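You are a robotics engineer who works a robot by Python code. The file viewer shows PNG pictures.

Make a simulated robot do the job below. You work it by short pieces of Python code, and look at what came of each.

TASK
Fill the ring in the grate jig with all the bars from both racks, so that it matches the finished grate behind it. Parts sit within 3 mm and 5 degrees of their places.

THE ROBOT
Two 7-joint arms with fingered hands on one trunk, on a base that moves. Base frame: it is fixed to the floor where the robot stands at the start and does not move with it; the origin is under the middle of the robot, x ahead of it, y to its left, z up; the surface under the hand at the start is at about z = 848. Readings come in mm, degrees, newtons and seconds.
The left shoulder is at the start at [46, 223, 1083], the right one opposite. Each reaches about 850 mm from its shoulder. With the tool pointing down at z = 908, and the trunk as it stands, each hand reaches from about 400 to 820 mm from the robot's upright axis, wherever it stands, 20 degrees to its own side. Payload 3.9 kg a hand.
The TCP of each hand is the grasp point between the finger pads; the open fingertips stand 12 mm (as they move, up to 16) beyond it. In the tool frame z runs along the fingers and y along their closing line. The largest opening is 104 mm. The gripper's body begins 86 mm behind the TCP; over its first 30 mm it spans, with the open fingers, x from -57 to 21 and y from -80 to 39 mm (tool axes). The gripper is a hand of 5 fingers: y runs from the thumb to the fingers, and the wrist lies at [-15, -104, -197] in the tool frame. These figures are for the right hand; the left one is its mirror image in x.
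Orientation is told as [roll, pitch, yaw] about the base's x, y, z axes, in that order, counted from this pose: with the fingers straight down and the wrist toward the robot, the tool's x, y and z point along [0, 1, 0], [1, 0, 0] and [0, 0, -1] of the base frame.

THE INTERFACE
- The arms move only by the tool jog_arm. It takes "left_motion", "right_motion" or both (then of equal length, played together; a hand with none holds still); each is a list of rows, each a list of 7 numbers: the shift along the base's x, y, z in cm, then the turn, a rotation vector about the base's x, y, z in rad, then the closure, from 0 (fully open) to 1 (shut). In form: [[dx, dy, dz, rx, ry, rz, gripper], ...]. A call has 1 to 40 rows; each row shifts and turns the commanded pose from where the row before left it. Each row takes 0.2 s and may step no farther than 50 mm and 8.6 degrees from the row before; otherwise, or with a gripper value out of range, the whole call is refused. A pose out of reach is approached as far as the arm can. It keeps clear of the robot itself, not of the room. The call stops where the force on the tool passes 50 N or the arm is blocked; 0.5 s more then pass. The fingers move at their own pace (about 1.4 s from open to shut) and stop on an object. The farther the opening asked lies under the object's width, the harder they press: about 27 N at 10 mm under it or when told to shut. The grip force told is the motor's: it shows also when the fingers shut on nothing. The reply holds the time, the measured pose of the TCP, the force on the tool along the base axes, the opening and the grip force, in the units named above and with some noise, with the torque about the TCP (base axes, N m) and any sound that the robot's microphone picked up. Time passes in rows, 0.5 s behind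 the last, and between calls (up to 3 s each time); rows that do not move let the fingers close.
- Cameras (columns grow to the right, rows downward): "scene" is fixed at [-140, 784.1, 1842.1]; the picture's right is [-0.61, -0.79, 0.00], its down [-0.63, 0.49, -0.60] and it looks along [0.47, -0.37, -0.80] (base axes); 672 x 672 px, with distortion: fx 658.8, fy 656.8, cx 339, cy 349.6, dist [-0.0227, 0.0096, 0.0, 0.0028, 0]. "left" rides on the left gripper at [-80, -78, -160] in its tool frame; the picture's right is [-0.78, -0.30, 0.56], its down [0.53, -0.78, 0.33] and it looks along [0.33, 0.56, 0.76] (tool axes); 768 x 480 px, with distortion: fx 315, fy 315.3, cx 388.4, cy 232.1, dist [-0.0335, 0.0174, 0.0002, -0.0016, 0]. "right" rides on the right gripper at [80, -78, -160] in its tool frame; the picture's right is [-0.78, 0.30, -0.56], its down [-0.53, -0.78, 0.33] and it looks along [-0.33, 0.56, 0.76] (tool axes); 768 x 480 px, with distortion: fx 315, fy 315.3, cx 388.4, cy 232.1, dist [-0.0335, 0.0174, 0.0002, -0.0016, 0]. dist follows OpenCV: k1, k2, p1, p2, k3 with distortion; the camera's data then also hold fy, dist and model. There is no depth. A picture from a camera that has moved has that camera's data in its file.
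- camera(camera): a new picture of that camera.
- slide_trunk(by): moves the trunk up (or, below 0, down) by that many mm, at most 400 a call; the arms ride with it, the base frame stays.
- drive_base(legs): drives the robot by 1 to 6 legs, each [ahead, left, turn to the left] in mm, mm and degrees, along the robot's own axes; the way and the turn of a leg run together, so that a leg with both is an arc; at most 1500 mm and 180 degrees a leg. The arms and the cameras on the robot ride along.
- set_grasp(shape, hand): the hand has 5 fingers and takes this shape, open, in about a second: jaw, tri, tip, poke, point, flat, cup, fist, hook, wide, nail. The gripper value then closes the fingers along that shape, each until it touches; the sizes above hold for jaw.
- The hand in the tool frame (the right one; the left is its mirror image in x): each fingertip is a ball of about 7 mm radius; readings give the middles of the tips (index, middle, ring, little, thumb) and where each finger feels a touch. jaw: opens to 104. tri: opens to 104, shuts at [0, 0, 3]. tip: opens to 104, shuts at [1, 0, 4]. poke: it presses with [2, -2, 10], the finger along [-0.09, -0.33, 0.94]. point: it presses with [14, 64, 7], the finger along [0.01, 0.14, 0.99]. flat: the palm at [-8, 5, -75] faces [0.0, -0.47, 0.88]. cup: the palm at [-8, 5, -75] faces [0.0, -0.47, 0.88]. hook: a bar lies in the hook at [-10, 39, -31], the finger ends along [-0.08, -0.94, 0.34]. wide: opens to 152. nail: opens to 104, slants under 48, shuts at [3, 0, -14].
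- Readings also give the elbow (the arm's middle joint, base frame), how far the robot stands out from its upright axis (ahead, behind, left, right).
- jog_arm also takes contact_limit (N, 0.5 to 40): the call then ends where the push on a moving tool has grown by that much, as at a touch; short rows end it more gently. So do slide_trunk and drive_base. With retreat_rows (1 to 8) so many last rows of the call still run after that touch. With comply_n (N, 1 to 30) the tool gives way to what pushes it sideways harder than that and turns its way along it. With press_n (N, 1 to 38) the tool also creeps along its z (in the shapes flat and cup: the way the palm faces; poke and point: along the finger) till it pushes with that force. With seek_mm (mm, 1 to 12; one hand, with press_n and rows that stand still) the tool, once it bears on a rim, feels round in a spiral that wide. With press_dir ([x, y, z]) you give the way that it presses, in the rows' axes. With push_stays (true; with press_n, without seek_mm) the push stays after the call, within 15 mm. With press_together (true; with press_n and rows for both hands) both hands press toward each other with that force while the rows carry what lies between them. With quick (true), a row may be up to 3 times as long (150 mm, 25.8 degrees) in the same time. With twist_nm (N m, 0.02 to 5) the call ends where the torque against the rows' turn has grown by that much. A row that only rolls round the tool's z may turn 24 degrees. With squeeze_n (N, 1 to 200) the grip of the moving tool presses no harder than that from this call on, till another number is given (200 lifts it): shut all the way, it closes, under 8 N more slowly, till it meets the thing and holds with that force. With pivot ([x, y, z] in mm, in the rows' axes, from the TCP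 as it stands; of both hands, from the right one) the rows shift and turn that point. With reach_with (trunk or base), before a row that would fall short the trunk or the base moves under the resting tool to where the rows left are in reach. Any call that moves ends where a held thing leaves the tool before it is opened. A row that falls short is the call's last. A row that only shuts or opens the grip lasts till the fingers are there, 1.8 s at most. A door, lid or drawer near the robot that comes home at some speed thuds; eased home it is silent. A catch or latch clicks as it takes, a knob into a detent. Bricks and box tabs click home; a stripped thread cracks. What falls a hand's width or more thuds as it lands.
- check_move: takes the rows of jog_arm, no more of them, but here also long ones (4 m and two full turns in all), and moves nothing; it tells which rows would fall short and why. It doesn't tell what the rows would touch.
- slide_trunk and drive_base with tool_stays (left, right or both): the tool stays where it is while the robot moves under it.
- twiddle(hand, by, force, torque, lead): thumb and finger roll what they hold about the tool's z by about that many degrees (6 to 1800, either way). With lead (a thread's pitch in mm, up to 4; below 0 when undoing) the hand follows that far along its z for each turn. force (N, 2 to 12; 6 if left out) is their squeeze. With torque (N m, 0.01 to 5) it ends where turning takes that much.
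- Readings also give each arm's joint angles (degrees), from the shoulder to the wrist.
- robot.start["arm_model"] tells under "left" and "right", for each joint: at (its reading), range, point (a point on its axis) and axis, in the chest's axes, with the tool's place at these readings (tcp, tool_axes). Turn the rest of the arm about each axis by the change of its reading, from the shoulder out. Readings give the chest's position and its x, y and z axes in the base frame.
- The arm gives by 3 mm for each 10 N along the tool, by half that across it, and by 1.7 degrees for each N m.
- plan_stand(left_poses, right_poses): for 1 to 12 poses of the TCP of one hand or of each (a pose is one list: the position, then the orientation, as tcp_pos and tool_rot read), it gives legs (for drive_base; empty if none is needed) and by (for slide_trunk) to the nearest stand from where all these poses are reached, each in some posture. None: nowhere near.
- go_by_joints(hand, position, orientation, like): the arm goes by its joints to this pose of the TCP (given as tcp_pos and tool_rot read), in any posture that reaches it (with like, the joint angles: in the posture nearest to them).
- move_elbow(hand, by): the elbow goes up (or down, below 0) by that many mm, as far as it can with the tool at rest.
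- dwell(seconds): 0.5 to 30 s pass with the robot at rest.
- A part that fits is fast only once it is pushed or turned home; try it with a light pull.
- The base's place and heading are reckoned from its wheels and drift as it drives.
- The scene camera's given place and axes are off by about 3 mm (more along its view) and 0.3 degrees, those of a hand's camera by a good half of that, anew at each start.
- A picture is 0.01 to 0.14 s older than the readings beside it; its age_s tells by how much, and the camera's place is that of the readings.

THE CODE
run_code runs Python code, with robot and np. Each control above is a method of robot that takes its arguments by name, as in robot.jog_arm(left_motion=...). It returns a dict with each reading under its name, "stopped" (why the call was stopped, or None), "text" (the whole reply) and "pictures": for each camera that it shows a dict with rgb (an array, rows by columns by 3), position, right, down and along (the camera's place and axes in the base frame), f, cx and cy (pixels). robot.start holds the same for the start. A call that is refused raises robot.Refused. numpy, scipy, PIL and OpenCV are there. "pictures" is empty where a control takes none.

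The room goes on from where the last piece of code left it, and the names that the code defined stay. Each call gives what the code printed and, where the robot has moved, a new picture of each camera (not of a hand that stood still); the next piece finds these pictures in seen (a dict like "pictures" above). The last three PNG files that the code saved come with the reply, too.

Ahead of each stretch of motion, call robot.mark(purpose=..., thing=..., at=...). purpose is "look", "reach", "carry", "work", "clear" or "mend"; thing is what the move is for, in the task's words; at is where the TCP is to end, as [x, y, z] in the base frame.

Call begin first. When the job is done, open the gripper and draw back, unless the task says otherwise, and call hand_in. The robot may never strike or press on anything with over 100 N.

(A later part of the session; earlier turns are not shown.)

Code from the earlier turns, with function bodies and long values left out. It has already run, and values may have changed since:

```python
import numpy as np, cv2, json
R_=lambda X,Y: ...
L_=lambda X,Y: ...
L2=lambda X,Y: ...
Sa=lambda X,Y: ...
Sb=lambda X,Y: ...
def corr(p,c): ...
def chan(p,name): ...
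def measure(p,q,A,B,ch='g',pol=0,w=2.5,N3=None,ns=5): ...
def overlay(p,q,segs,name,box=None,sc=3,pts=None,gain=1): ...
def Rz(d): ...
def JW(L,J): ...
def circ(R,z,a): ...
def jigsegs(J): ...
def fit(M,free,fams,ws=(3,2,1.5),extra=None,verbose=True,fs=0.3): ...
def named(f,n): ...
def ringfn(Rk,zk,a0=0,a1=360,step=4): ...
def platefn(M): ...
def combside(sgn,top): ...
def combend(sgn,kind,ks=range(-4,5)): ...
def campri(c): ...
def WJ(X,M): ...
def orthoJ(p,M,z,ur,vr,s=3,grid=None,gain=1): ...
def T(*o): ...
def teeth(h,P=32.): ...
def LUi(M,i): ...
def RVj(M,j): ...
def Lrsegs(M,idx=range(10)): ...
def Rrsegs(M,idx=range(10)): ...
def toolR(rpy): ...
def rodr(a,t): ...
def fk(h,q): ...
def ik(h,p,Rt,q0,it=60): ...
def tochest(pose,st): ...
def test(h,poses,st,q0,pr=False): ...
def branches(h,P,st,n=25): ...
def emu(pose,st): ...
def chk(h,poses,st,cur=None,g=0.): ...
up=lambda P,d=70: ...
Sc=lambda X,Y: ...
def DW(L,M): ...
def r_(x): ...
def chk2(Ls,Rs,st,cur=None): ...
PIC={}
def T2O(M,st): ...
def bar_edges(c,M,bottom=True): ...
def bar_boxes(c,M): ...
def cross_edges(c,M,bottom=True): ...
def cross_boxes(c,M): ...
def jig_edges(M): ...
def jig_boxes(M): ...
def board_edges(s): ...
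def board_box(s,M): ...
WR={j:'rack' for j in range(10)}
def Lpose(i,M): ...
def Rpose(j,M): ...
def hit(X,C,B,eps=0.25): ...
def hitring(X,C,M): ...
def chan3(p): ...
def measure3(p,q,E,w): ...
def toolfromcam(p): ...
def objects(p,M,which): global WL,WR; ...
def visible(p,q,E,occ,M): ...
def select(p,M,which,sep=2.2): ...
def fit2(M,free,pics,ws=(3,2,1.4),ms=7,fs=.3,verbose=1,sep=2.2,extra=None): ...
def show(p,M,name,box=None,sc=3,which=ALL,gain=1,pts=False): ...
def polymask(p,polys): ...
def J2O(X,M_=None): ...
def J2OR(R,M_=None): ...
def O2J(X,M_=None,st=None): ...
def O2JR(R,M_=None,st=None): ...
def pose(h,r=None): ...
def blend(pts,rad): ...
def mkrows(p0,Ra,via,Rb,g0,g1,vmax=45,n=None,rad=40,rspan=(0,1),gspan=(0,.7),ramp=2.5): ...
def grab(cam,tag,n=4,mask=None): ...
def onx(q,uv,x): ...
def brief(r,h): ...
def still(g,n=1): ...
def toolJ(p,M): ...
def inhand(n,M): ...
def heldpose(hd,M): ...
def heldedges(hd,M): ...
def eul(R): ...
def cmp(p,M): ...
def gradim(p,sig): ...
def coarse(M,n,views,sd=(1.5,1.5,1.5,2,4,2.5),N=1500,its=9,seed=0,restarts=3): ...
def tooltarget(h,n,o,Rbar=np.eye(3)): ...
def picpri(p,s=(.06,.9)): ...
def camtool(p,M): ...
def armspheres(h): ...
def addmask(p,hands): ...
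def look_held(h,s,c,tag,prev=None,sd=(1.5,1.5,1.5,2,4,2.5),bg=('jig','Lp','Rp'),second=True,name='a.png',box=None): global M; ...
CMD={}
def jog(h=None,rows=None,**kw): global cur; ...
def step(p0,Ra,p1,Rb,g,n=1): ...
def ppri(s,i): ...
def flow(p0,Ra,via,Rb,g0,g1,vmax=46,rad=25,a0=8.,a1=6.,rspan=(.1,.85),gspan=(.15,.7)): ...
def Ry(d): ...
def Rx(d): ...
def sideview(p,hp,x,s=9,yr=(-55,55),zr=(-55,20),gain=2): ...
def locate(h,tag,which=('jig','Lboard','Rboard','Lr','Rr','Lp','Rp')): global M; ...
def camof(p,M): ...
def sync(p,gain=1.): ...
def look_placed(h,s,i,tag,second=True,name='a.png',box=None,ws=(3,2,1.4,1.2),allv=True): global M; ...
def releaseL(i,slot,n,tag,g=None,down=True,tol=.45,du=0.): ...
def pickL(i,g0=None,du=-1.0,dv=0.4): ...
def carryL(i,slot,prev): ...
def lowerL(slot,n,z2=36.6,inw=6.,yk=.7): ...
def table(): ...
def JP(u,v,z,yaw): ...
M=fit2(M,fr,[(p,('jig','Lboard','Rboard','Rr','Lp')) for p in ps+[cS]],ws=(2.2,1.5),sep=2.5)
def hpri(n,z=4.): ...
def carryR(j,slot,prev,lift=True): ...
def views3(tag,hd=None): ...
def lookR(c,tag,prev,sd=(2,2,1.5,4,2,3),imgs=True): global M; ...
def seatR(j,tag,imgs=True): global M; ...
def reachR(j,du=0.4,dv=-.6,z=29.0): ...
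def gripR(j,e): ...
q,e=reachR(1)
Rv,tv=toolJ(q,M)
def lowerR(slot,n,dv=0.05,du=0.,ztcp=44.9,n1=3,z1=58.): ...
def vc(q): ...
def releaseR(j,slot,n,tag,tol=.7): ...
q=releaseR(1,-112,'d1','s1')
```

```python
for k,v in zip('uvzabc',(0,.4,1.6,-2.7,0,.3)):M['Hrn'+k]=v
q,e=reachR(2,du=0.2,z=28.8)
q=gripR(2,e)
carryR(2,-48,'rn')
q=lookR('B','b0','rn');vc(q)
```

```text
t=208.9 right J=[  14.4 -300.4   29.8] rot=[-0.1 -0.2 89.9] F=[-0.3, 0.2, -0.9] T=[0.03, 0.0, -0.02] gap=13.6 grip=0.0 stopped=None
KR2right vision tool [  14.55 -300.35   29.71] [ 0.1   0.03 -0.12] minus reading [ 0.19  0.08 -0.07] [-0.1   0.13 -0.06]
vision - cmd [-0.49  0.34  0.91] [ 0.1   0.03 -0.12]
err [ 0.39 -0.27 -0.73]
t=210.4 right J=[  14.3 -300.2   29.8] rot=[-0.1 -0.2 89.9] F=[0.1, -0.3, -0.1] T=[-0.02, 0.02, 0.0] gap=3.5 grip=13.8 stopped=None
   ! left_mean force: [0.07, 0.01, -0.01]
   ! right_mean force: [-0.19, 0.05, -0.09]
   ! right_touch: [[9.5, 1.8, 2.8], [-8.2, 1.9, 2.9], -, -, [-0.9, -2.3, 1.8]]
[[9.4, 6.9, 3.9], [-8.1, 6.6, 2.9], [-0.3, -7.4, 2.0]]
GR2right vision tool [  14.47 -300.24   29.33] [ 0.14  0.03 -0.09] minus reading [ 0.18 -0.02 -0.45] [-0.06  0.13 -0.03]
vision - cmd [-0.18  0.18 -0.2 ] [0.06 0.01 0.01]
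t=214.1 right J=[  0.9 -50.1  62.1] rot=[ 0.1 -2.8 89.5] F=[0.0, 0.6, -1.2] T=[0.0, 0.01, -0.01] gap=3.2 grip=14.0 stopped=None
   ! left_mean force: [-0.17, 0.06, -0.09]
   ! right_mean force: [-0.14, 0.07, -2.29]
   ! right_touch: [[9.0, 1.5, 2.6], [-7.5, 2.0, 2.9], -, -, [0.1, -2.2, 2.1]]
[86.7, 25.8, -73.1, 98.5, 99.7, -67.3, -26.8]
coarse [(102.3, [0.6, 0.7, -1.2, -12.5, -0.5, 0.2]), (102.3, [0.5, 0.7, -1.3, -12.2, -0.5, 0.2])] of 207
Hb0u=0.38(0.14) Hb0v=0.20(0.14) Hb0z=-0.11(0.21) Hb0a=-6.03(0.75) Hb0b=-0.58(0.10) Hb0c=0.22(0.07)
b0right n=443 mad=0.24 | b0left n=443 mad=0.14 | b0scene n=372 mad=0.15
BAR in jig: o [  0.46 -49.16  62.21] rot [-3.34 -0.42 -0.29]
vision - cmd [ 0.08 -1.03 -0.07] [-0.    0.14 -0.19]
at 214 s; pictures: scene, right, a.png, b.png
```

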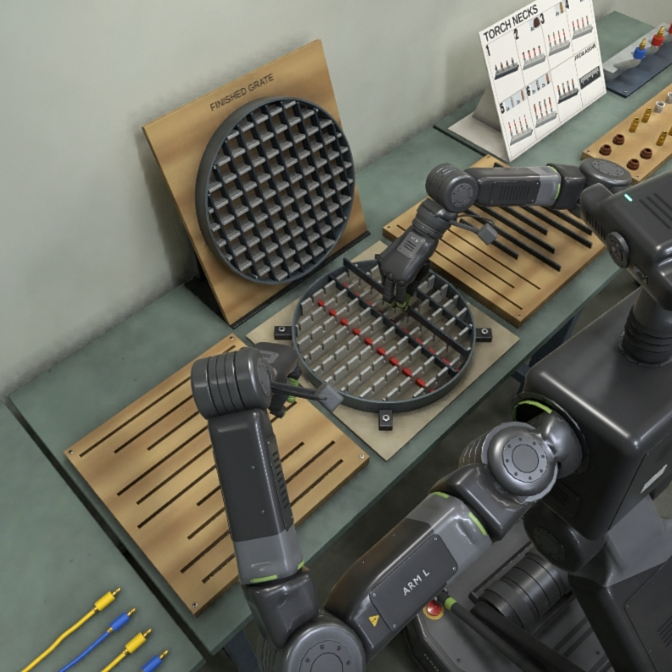

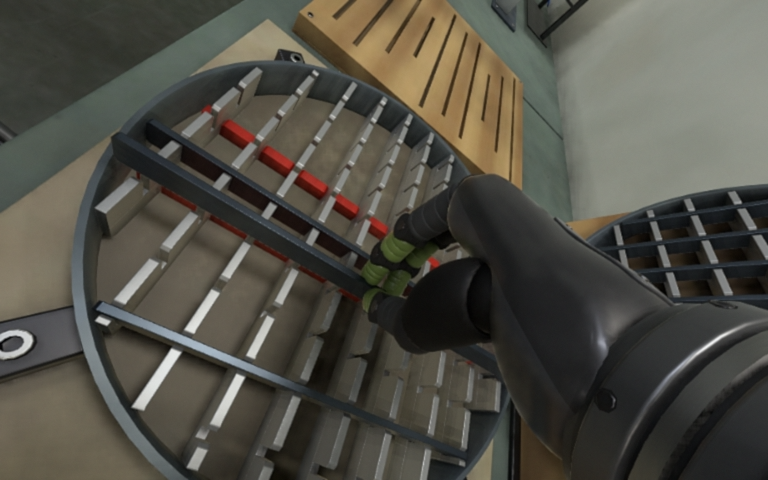

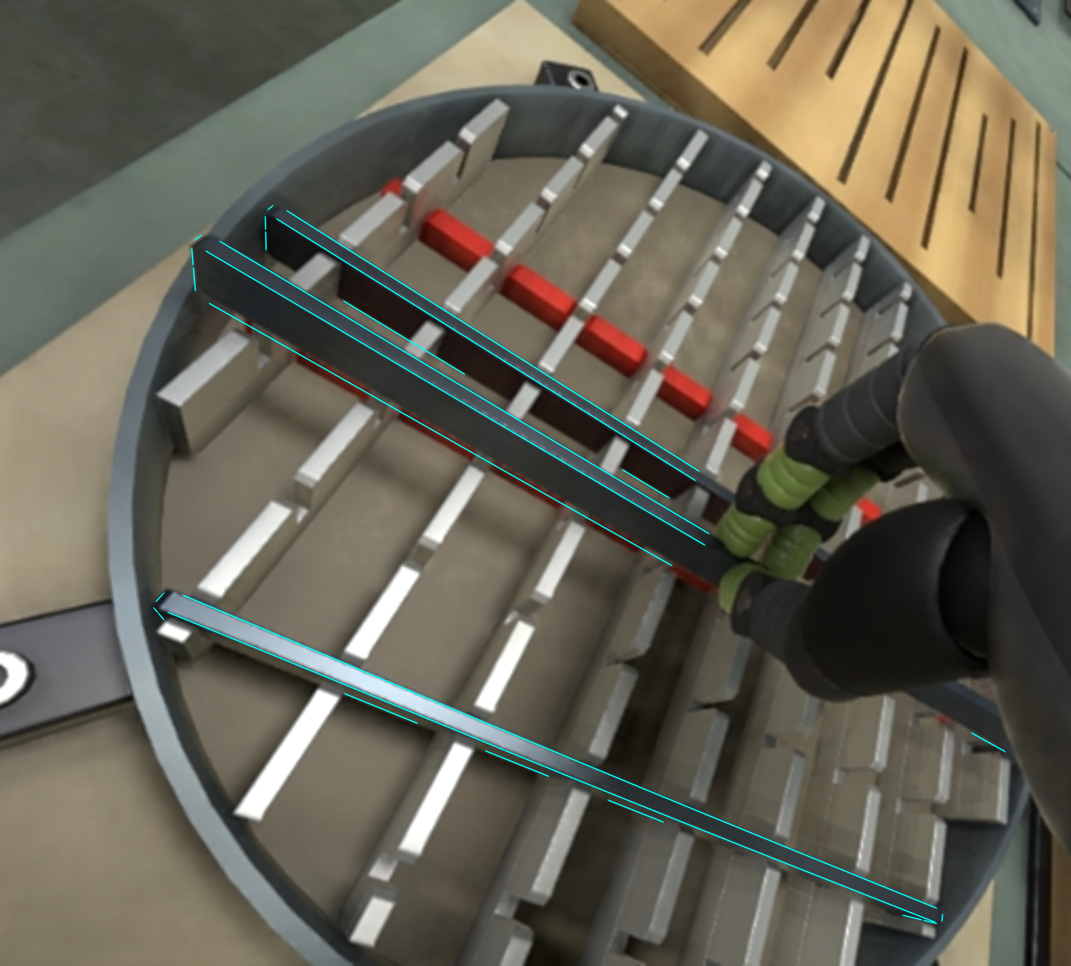

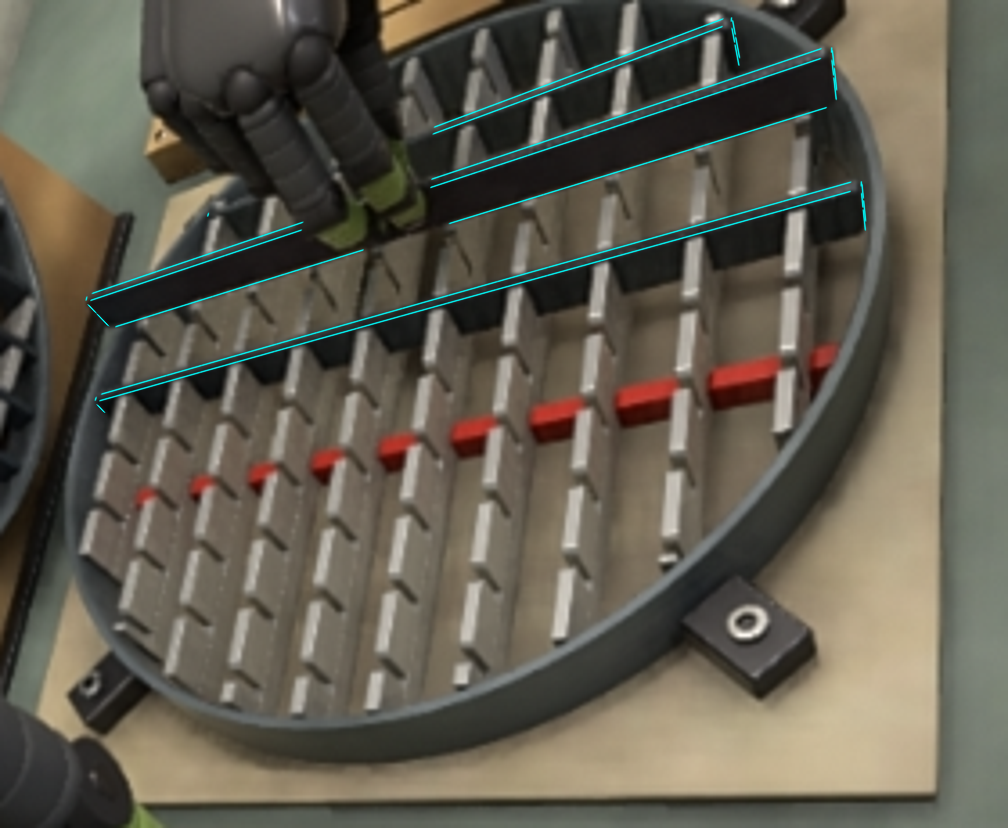

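```python
vs=[PIC['b0'+c] for c in('right','left','scene')]
show(vs[0],M,'a.png',(95,120,295,280),5.5,gain=1.8,which=('held',))
M2=dict(M);M2.update(Hb0a=-2.,Hb0z=.8,Hb0v=0.)
fr={};[fr.update(picpri(v,(.15,1.3))) for v in vs[:2]];fr.update(picpri(vs[2],(.02,.3)))
pri={k:(M2[k],v[1]) for k,v in hpri('b0').items()}
M2=fit2(M2,dict(pri,**fr),[(v,('jig','Lp','Rp','held')) for v in vs],ws=(1.3,1.),sep=2.2,ms=5)
R_,o=heldpose(vs[0]['held'][0],M2);print(o.round(2),eul(R_).round(2))
show(vs[0],M2,'b.png',(95,120,295,280),5.5,gain=1.8,which=('held',))
```

```text
Hb0u=0.28(0.13) Hb0v=-0.19(0.13) Hb0z=0.75(0.18) Hb0a=-1.94(0.44) Hb0b=-0.51(0.09) Hb0c=0.20(0.06)
b0right n=433 mad=0.21 | b0left n=424 mad=0.14 | b0scene n=367 mad=0.14
[  0.34 -49.59  63.05] [ 0.75 -0.37 -0.32]
at 214 s; pictures: a.png, b.png
```

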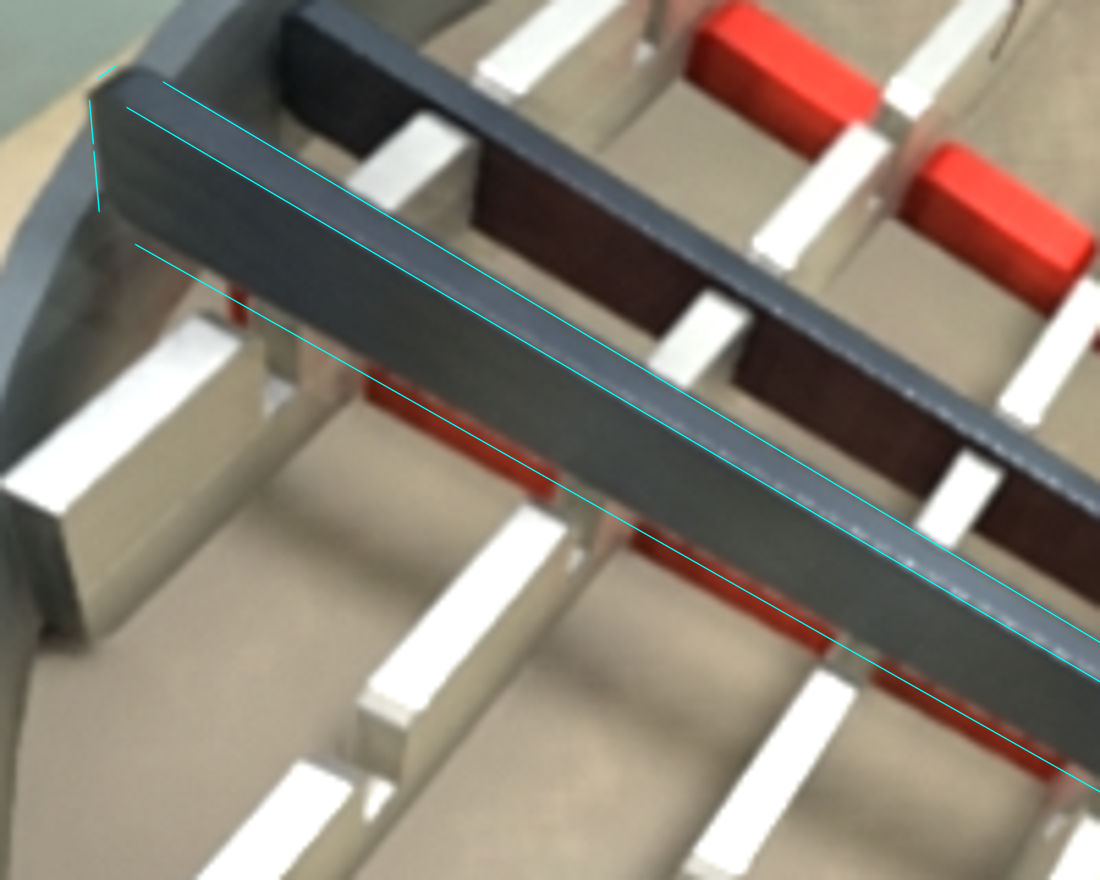

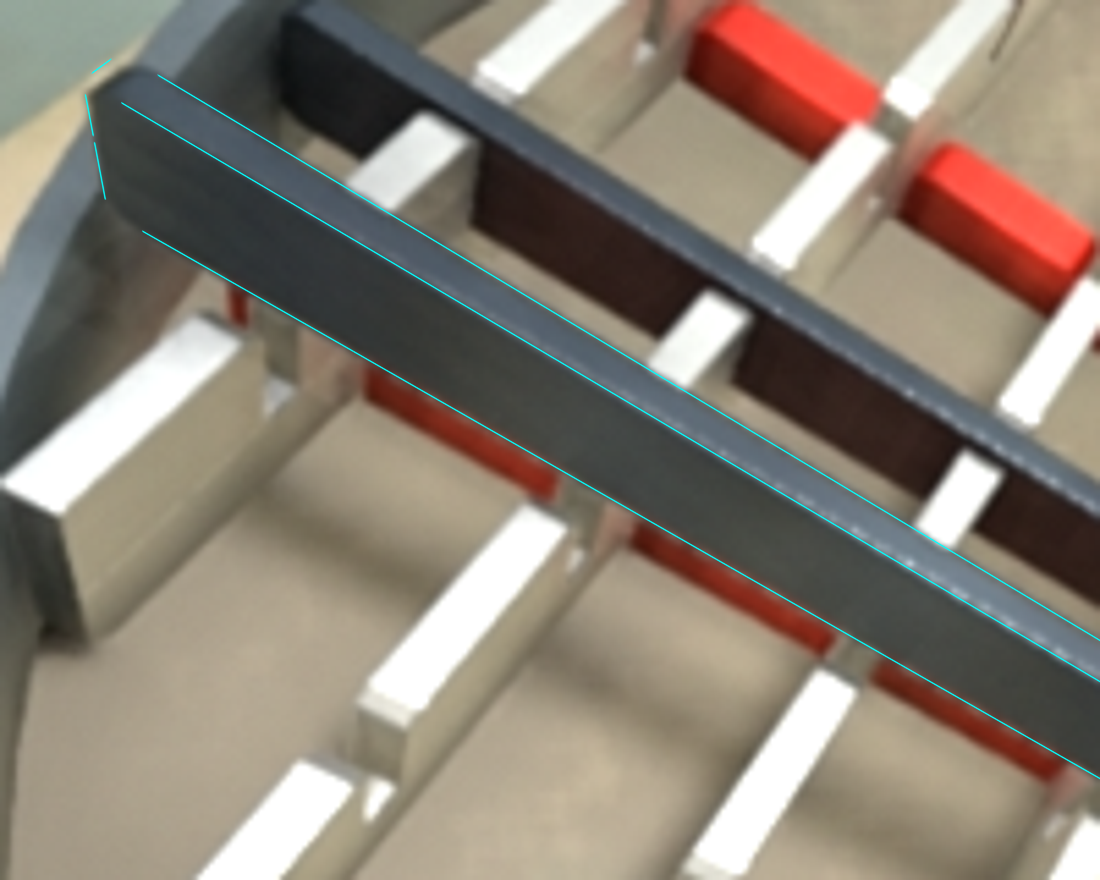

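```python
M=M2
sync(q,.7)
r=lowerR(-48,'b0')
q=lookR('B','b1','b0',sd=(1,1,1,1.2,1.2,1.2));vc(q)
```

```text
vision - cmd [ 0.06 -1.03 -0.06] [-0.    0.13 -0.2 ]
t=216.1 right J=[  0.1 -47.8  45.6] rot=[ 0.4 -2.2 90. ] F=[0.2, -0.6, -0.3] T=[0.0, 0.03, -0.02] gap=3.2 grip=13.9 stopped=None
   ! left_mean force: [-0.22, -0.54, -0.18]
   ! right_mean force: [-0.03, 0.15, -0.9]
   ! right_touch: [[9.2, 3.1, 5.5], [-8.3, 1.5, 2.8], -, -, [0.6, -2.5, 1.7]]
coarse [(75.7, [-0.4, 0.7, -0.5, -2.4, -0.8, 0.1]), (75.5, [-0.1, 0.7, -0.4, -2.6, -0.7, 0.2])] of 153
Hb1u=0.50(0.23) Hb1v=-0.09(0.16) Hb1z=0.53(0.27) Hb1a=-1.78(0.41) Hb1b=-0.44(0.16) Hb1c=0.06(0.08)
b1right n=433 mad=0.20 | b1left n=446 mad=0.15 | b1scene n=356 mad=0.14
BAR in jig: o [  0.23 -47.92  46.05] rot [ 0.23 -0.03  0.05]
vision - cmd [ 0.02 -0.09  0.64] [ 0.07 -0.1   0.19]
at 216 s; pictures: scene, right, a.png, b.png
```

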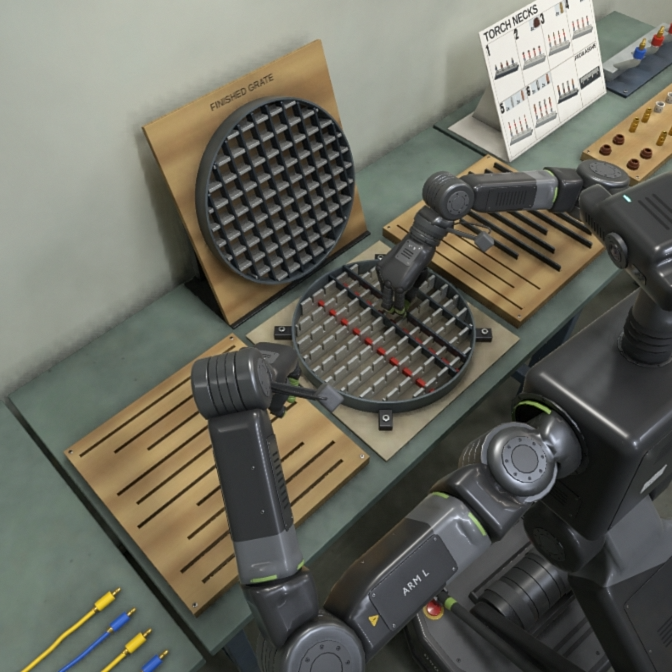

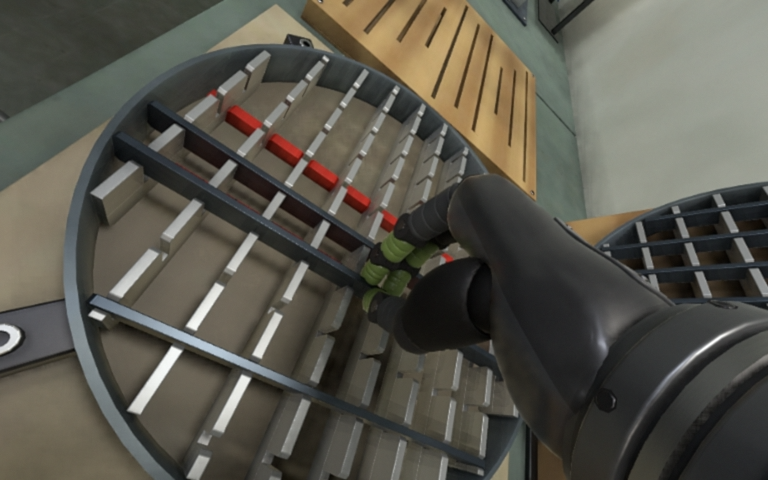

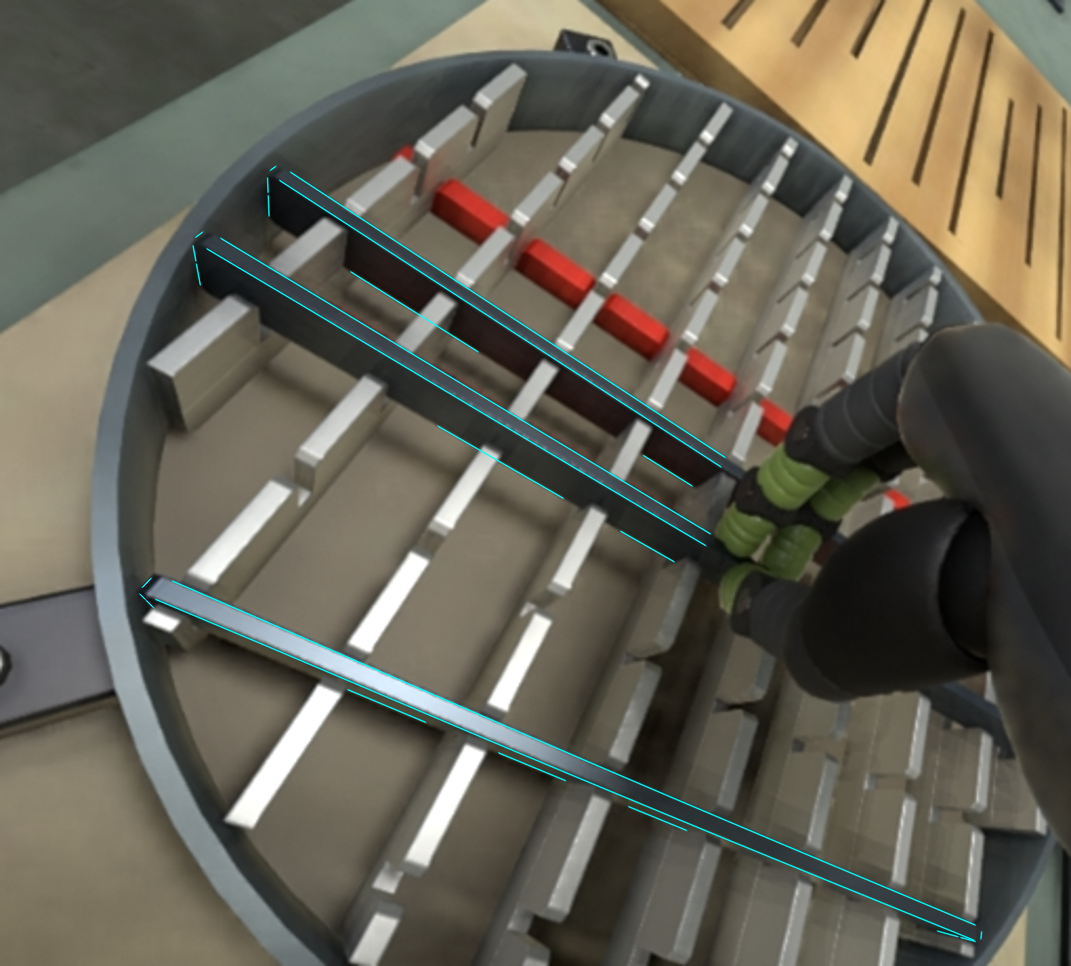

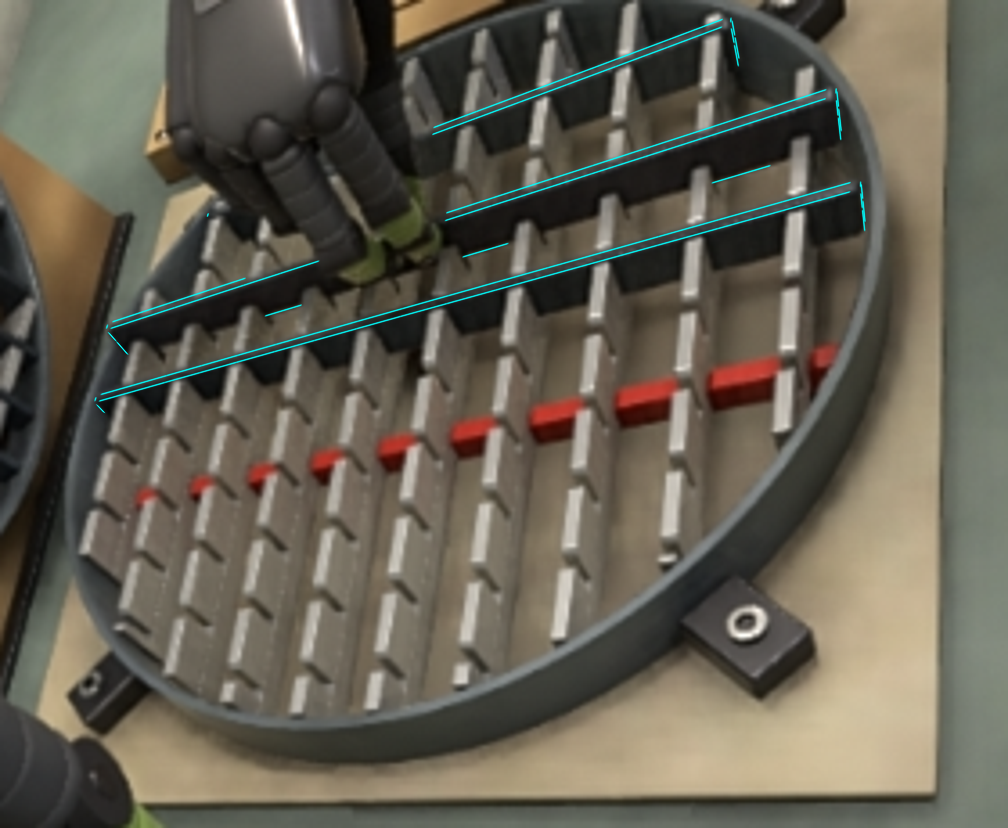

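```python
def flush(j):
    return abs(M[f'Rp{j}z'])<1.6 and abs(M[f'Rp{j}b'])<.7 and abs(M[f'Rp{j}u'])<1.6
q=releaseR(2,-48,'b1','s2')
show(q,M,'c.png',(20,20,530,480),2.1,gain=1.25,which=('Rp',))
assert flush(2)
```

```text
trim [-0.21  0.   -0.84]
t=217.4 right J=[  0.1 -47.7  45.6] rot=[ 0.4 -2.2 90. ] F=[0.4, 0.0, -0.1] T=[-0.02, -0.01, -0.02] gap=10.5 grip=0.1 stopped=None
   ! left_mean force: [-0.02, -0.33, 0.15]
   ! right_mean force: [0.26, 0.23, 0.04]
Rp2u=0.35(0.20) Rp2v=0.07(0.43) Rp2z=0.53(0.92) Rp2a=0.79(0.40) Rp2b=0.17(0.41) Rp2c=0.10(0.19)
s2right n=446 mad=0.22 | s2left n=435 mad=0.15 | s2scene n=364 mad=0.14
vision - cmd [ 0.11 -0.03  0.68] [ 0.02 -0.1   0.2 ]
at 217 s; pictures: scene, right, a.png, b.png, c.png
```

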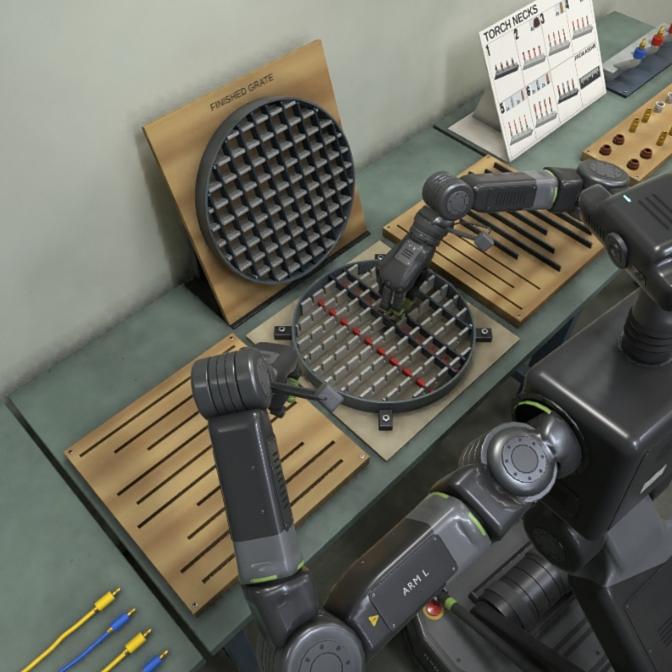

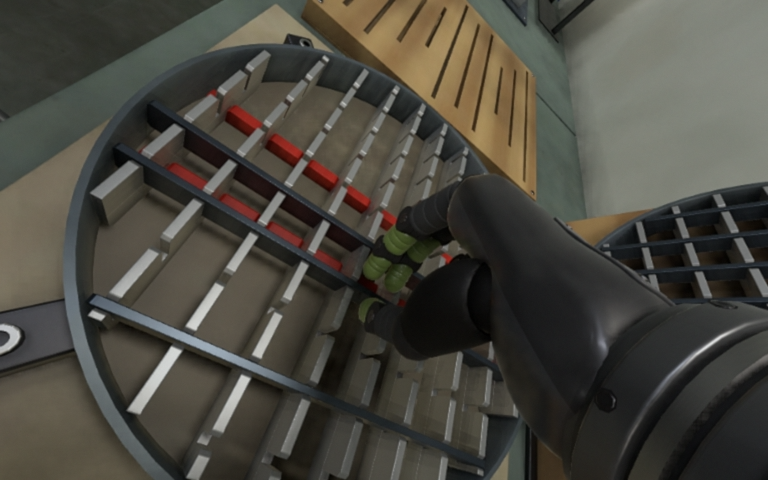

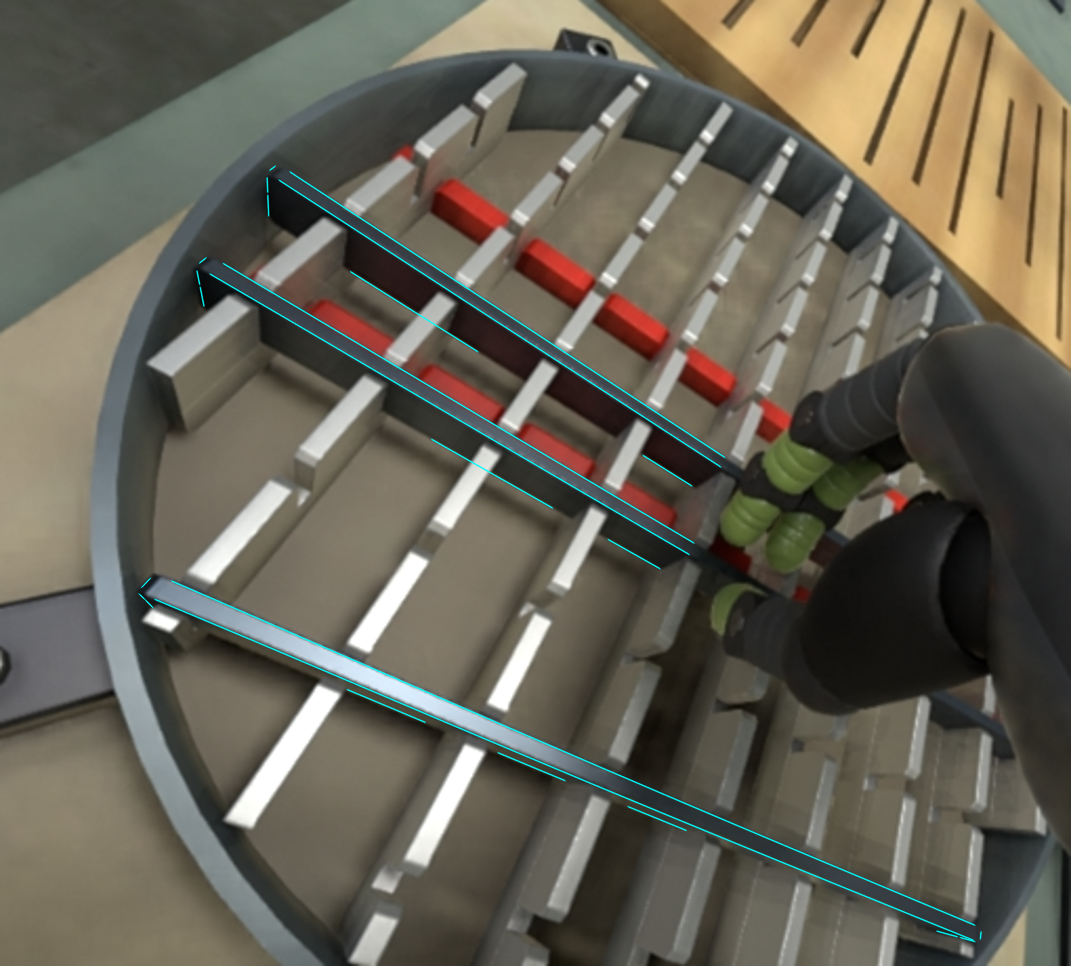

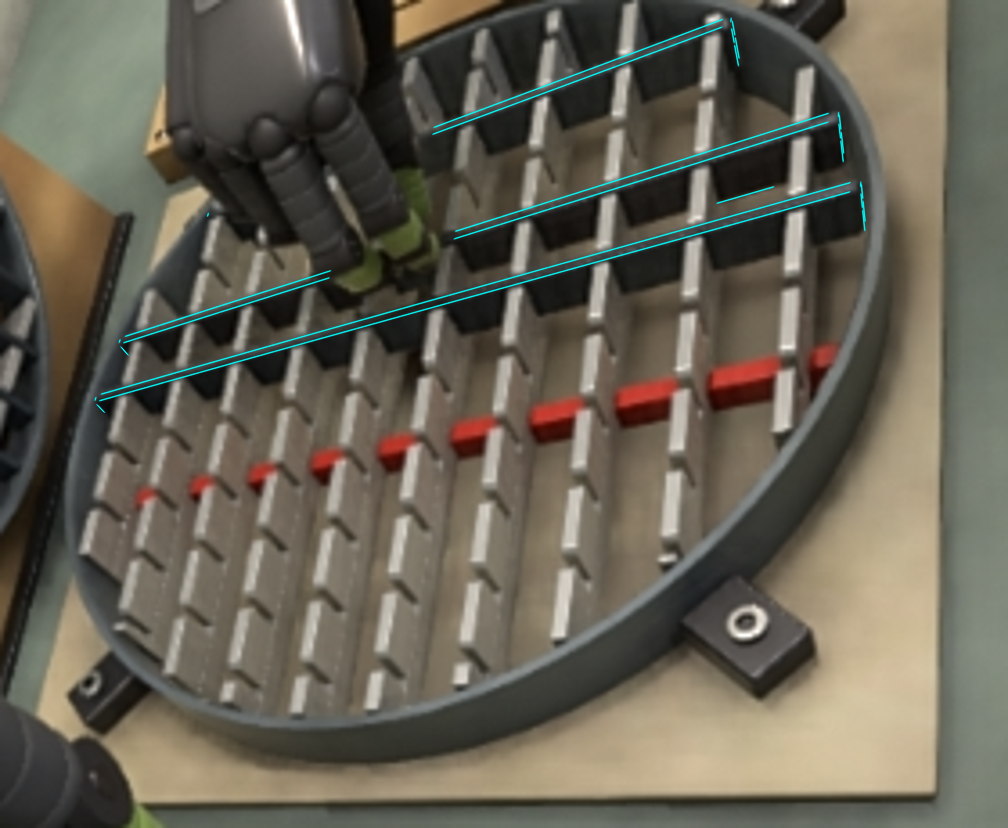

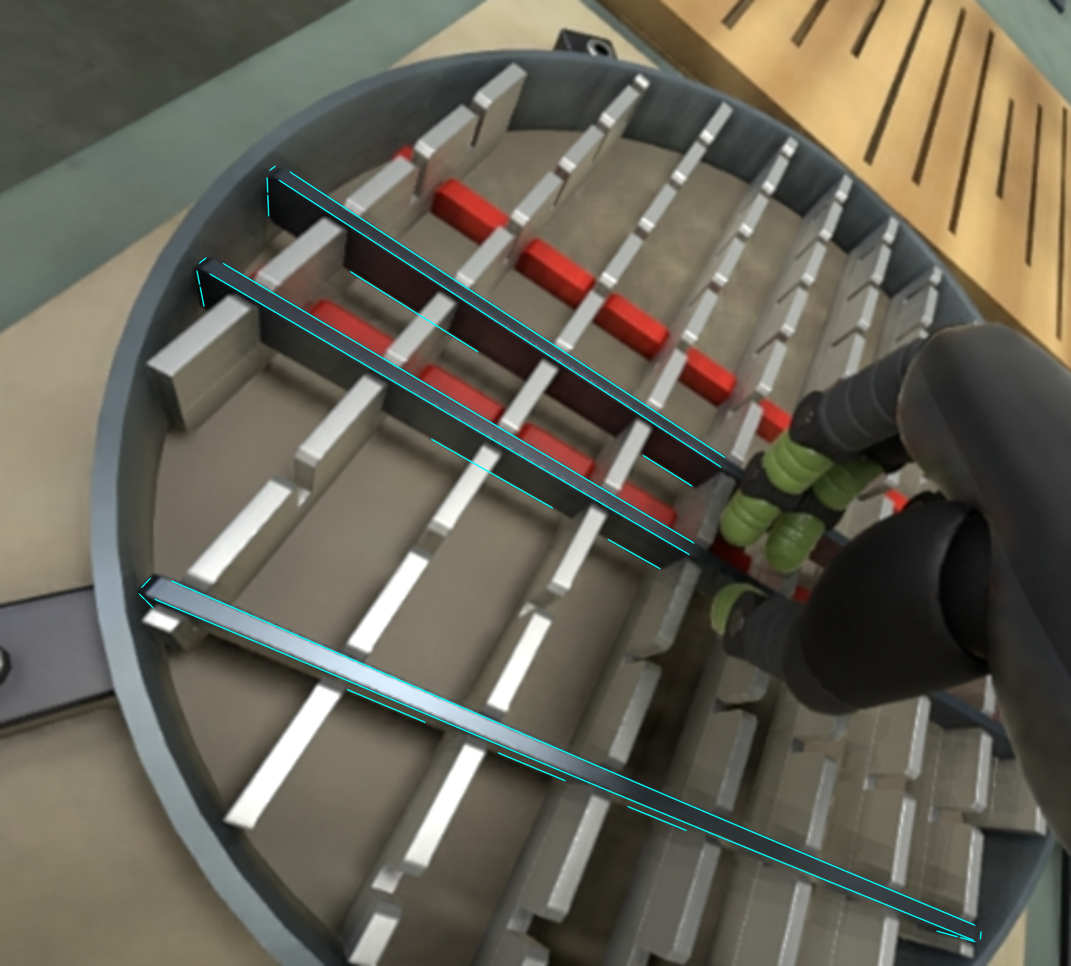

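```python
for k,v in zip('uvzabc',(.3,0.1,1.2,-2.2,-.4,.2)):M['Hrn'+k]=v
SDR=(1.5,1.2,1.2,1.5,2,2.5)
q,e=reachR(3,du=0.3,z=28.6)
q=gripR(3,e)
carryR(3,-144,'rn')
q=lookR('E','e0','rn',sd=SDR);vc(q)
```

```text
t=221.4 right J=[  16.6 -334.6   28.4] rot=[-0.   0.1 89.9] F=[-0.6, 0.7, 0.1] T=[0.01, -0.03, 0.0] gap=13.7 grip=0.0 stopped=None
KR3right vision tool [  14.95 -334.65   29.16] [-0.21 -0.11 -0.14] minus reading [-1.64 -0.07  0.78] [-0.11 -0.11 -0.08]
vision - cmd [-0.19  0.09  0.56] [-0.21 -0.11 -0.14]
err [ 0.15 -0.07 -0.45]
t=222.9 right J=[  16.6 -334.6   28.1] rot=[-0.   0.1 89.9] F=[0.6, -0.1, 0.5] T=[-0.01, -0.05, -0.01] gap=1.8 grip=13.8 stopped=None
   ! left_mean force: [-0.14, 0.07, 0.14]
   ! right_mean force: [0.03, 0.13, 0.05]
   ! right_touch: [[8.1, 2.9, 3.5], [-8.8, 3.0, 3.4], -, -, [0.6, -0.7, 3.5]]
[[7.6, 7.3, 3.0], [-8.3, 8.0, 4.4], [0.6, -6.3, 2.1]]
GR3right vision tool [  15.19 -334.58   28.71] [-0.21 -0.07 -0.15] minus reading [-1.4   0.01  0.63] [-0.11 -0.07 -0.08]
vision - cmd [ 0.2   0.09 -0.33] [-0.04  0.02 -0.03]
t=226.5 right J=[  -0.4 -143.7   61.6] rot=[ 0.5 -2.4 89.9] F=[-0.7, -0.3, -0.3] T=[0.0, 0.01, 0.02] gap=1.2 grip=13.4 stopped=None
   ! left_mean force: [0.12, 0.22, 0.35]
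   ! right_mean force: [0.02, -0.12, -1.48]
   ! right_touch: [[8.4, 2.3, 4.6], [-8.1, 3.0, 2.9], -, -, [0.8, 0.1, 2.9]]
[85.6, 38.8, -70.7, 100.8, 107.0, -71.6, -37.3]
coarse [(35.7, [-1.3, 0.9, 1.7, -2.5, -0.3, -0.1]), (35.7, [-1.2, 0.9, 1.7, -2.4, -0.3, -0.0])] of 74
He0u=-0.51(0.46) He0v=0.42(0.36) He0z=1.91(0.58) He0a=-2.60(0.49) He0b=0.22(0.64) He0c=-0.23(0.32)
e0right n=350 mad=0.16 | e0left n=481 mad=0.15 | e0scene n=411 mad=0.15
BAR in jig: o [  -0.9  -143.03   64.19] rot [-0.34  0.88 -0.28]
vision - cmd [-0.1   0.68 -0.54] [0.06 0.25 0.13]
at 227 s; pictures: scene, right, a.png, b.png
```

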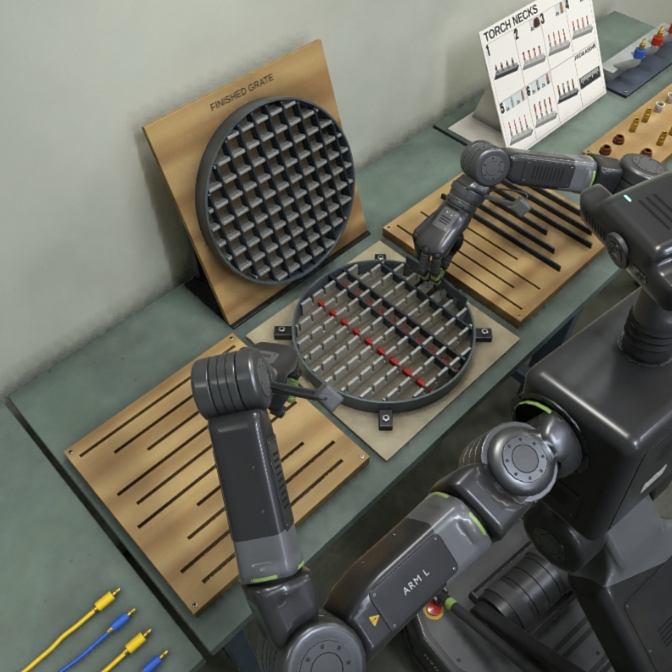

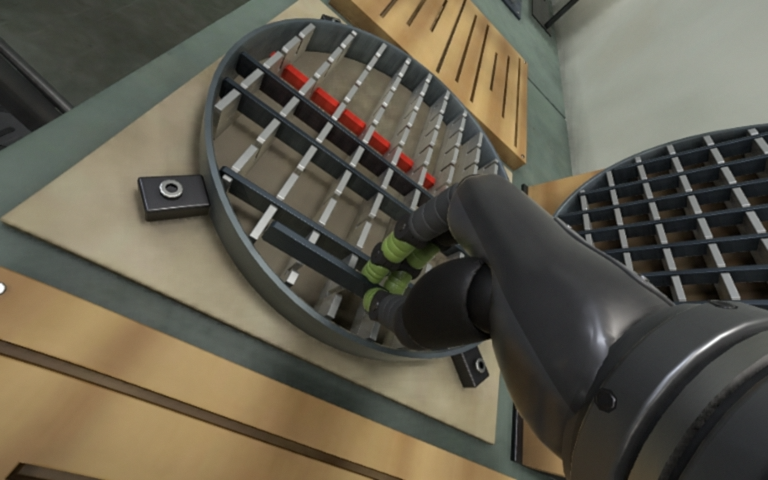

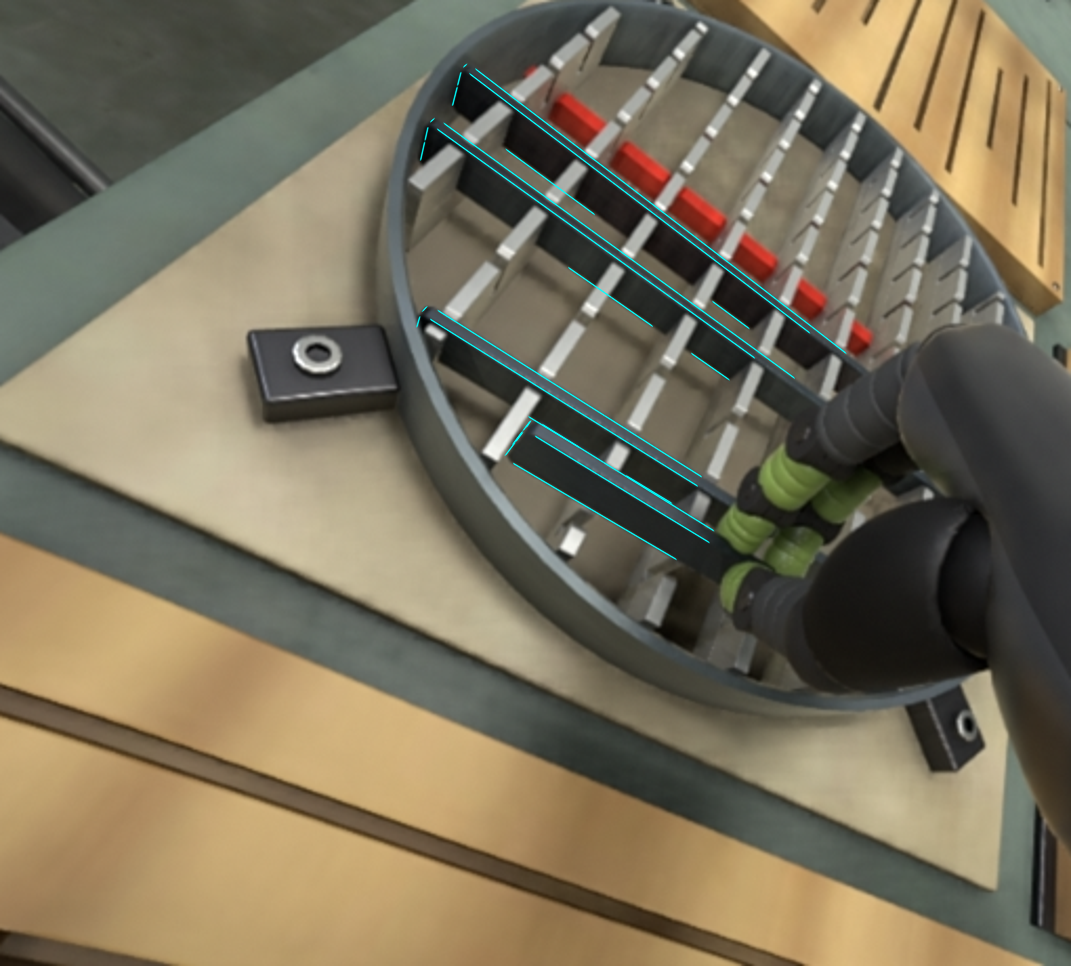

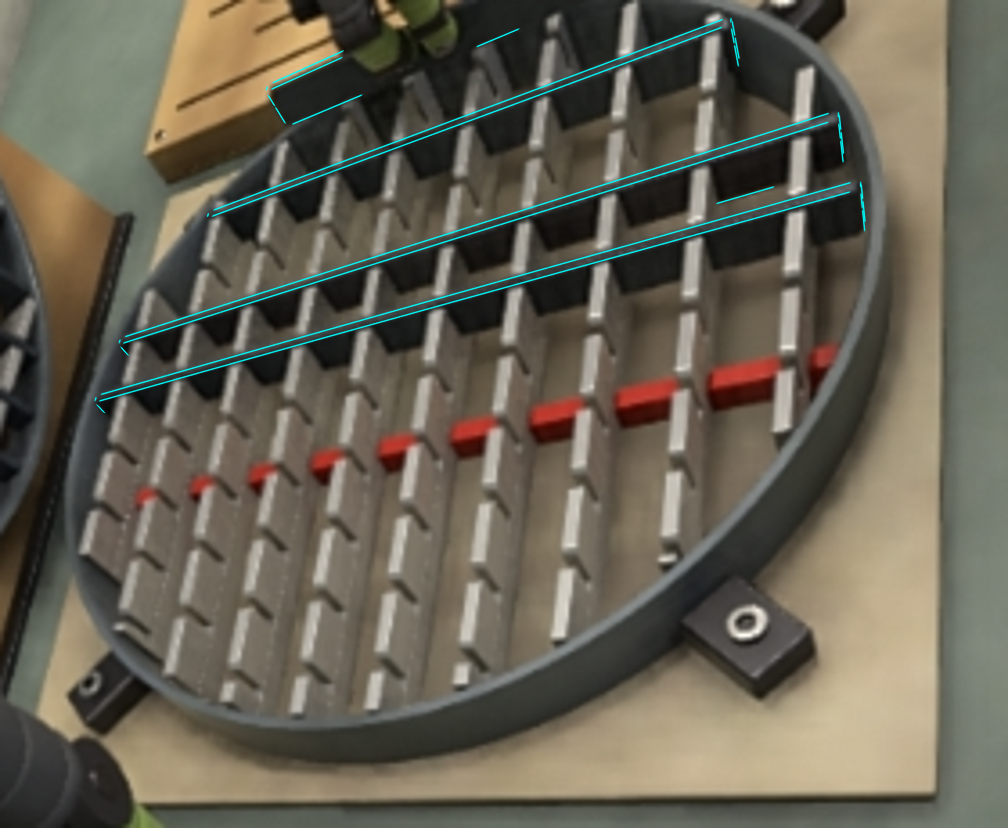

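```python
sync(q,.65)
r=lowerR(-144,'e0',dv=0.1)
q=lookR('E','e1','e0',sd=(1,1,1,1.2,1.2,1.2));vc(q)
```

```text
vision - cmd [-0.1   0.68 -0.54] [0.06 0.25 0.13]
t=228.5 right J=[   0.4 -143.7   43.7] rot=[ 0.  -2.9 90.4] F=[-0.4, -1.2, -0.4] T=[0.02, -0.02, -0.02] gap=1.4 grip=14.2 stopped=None
   ! left_mean force: [0.26, 0.01, -0.54]
   ! right_mean force: [-0.24, -0.49, -0.92]
   ! right_touch: [[7.8, 3.4, 3.9], [-10.0, 3.5, 3.5], -, -, [0.2, -0.4, 3.4]]
coarse [(27.8, [-0.2, 0.6, 0.8, -2.8, 0.5, -0.3]), (27.8, [-0.1, 0.6, 1.0, -2.7, 0.2, -0.4])] of 66
He1u=0.31(0.22) He1v=0.61(0.36) He1z=1.27(0.69) He1a=-2.89(0.87) He1b=1.58(0.97) He1c=0.42(0.40)
e1right n=338 mad=0.15 | e1left n=469 mad=0.15 | e1scene n=400 mad=0.15
BAR in jig: o [   1.46 -143.13   46.69] rot [-0.07  1.63  0.87]
vision - cmd [0.64 0.55 0.5 ] [0.23 0.29 0.19]
at 229 s; pictures: scene, right, a.png, b.png
```

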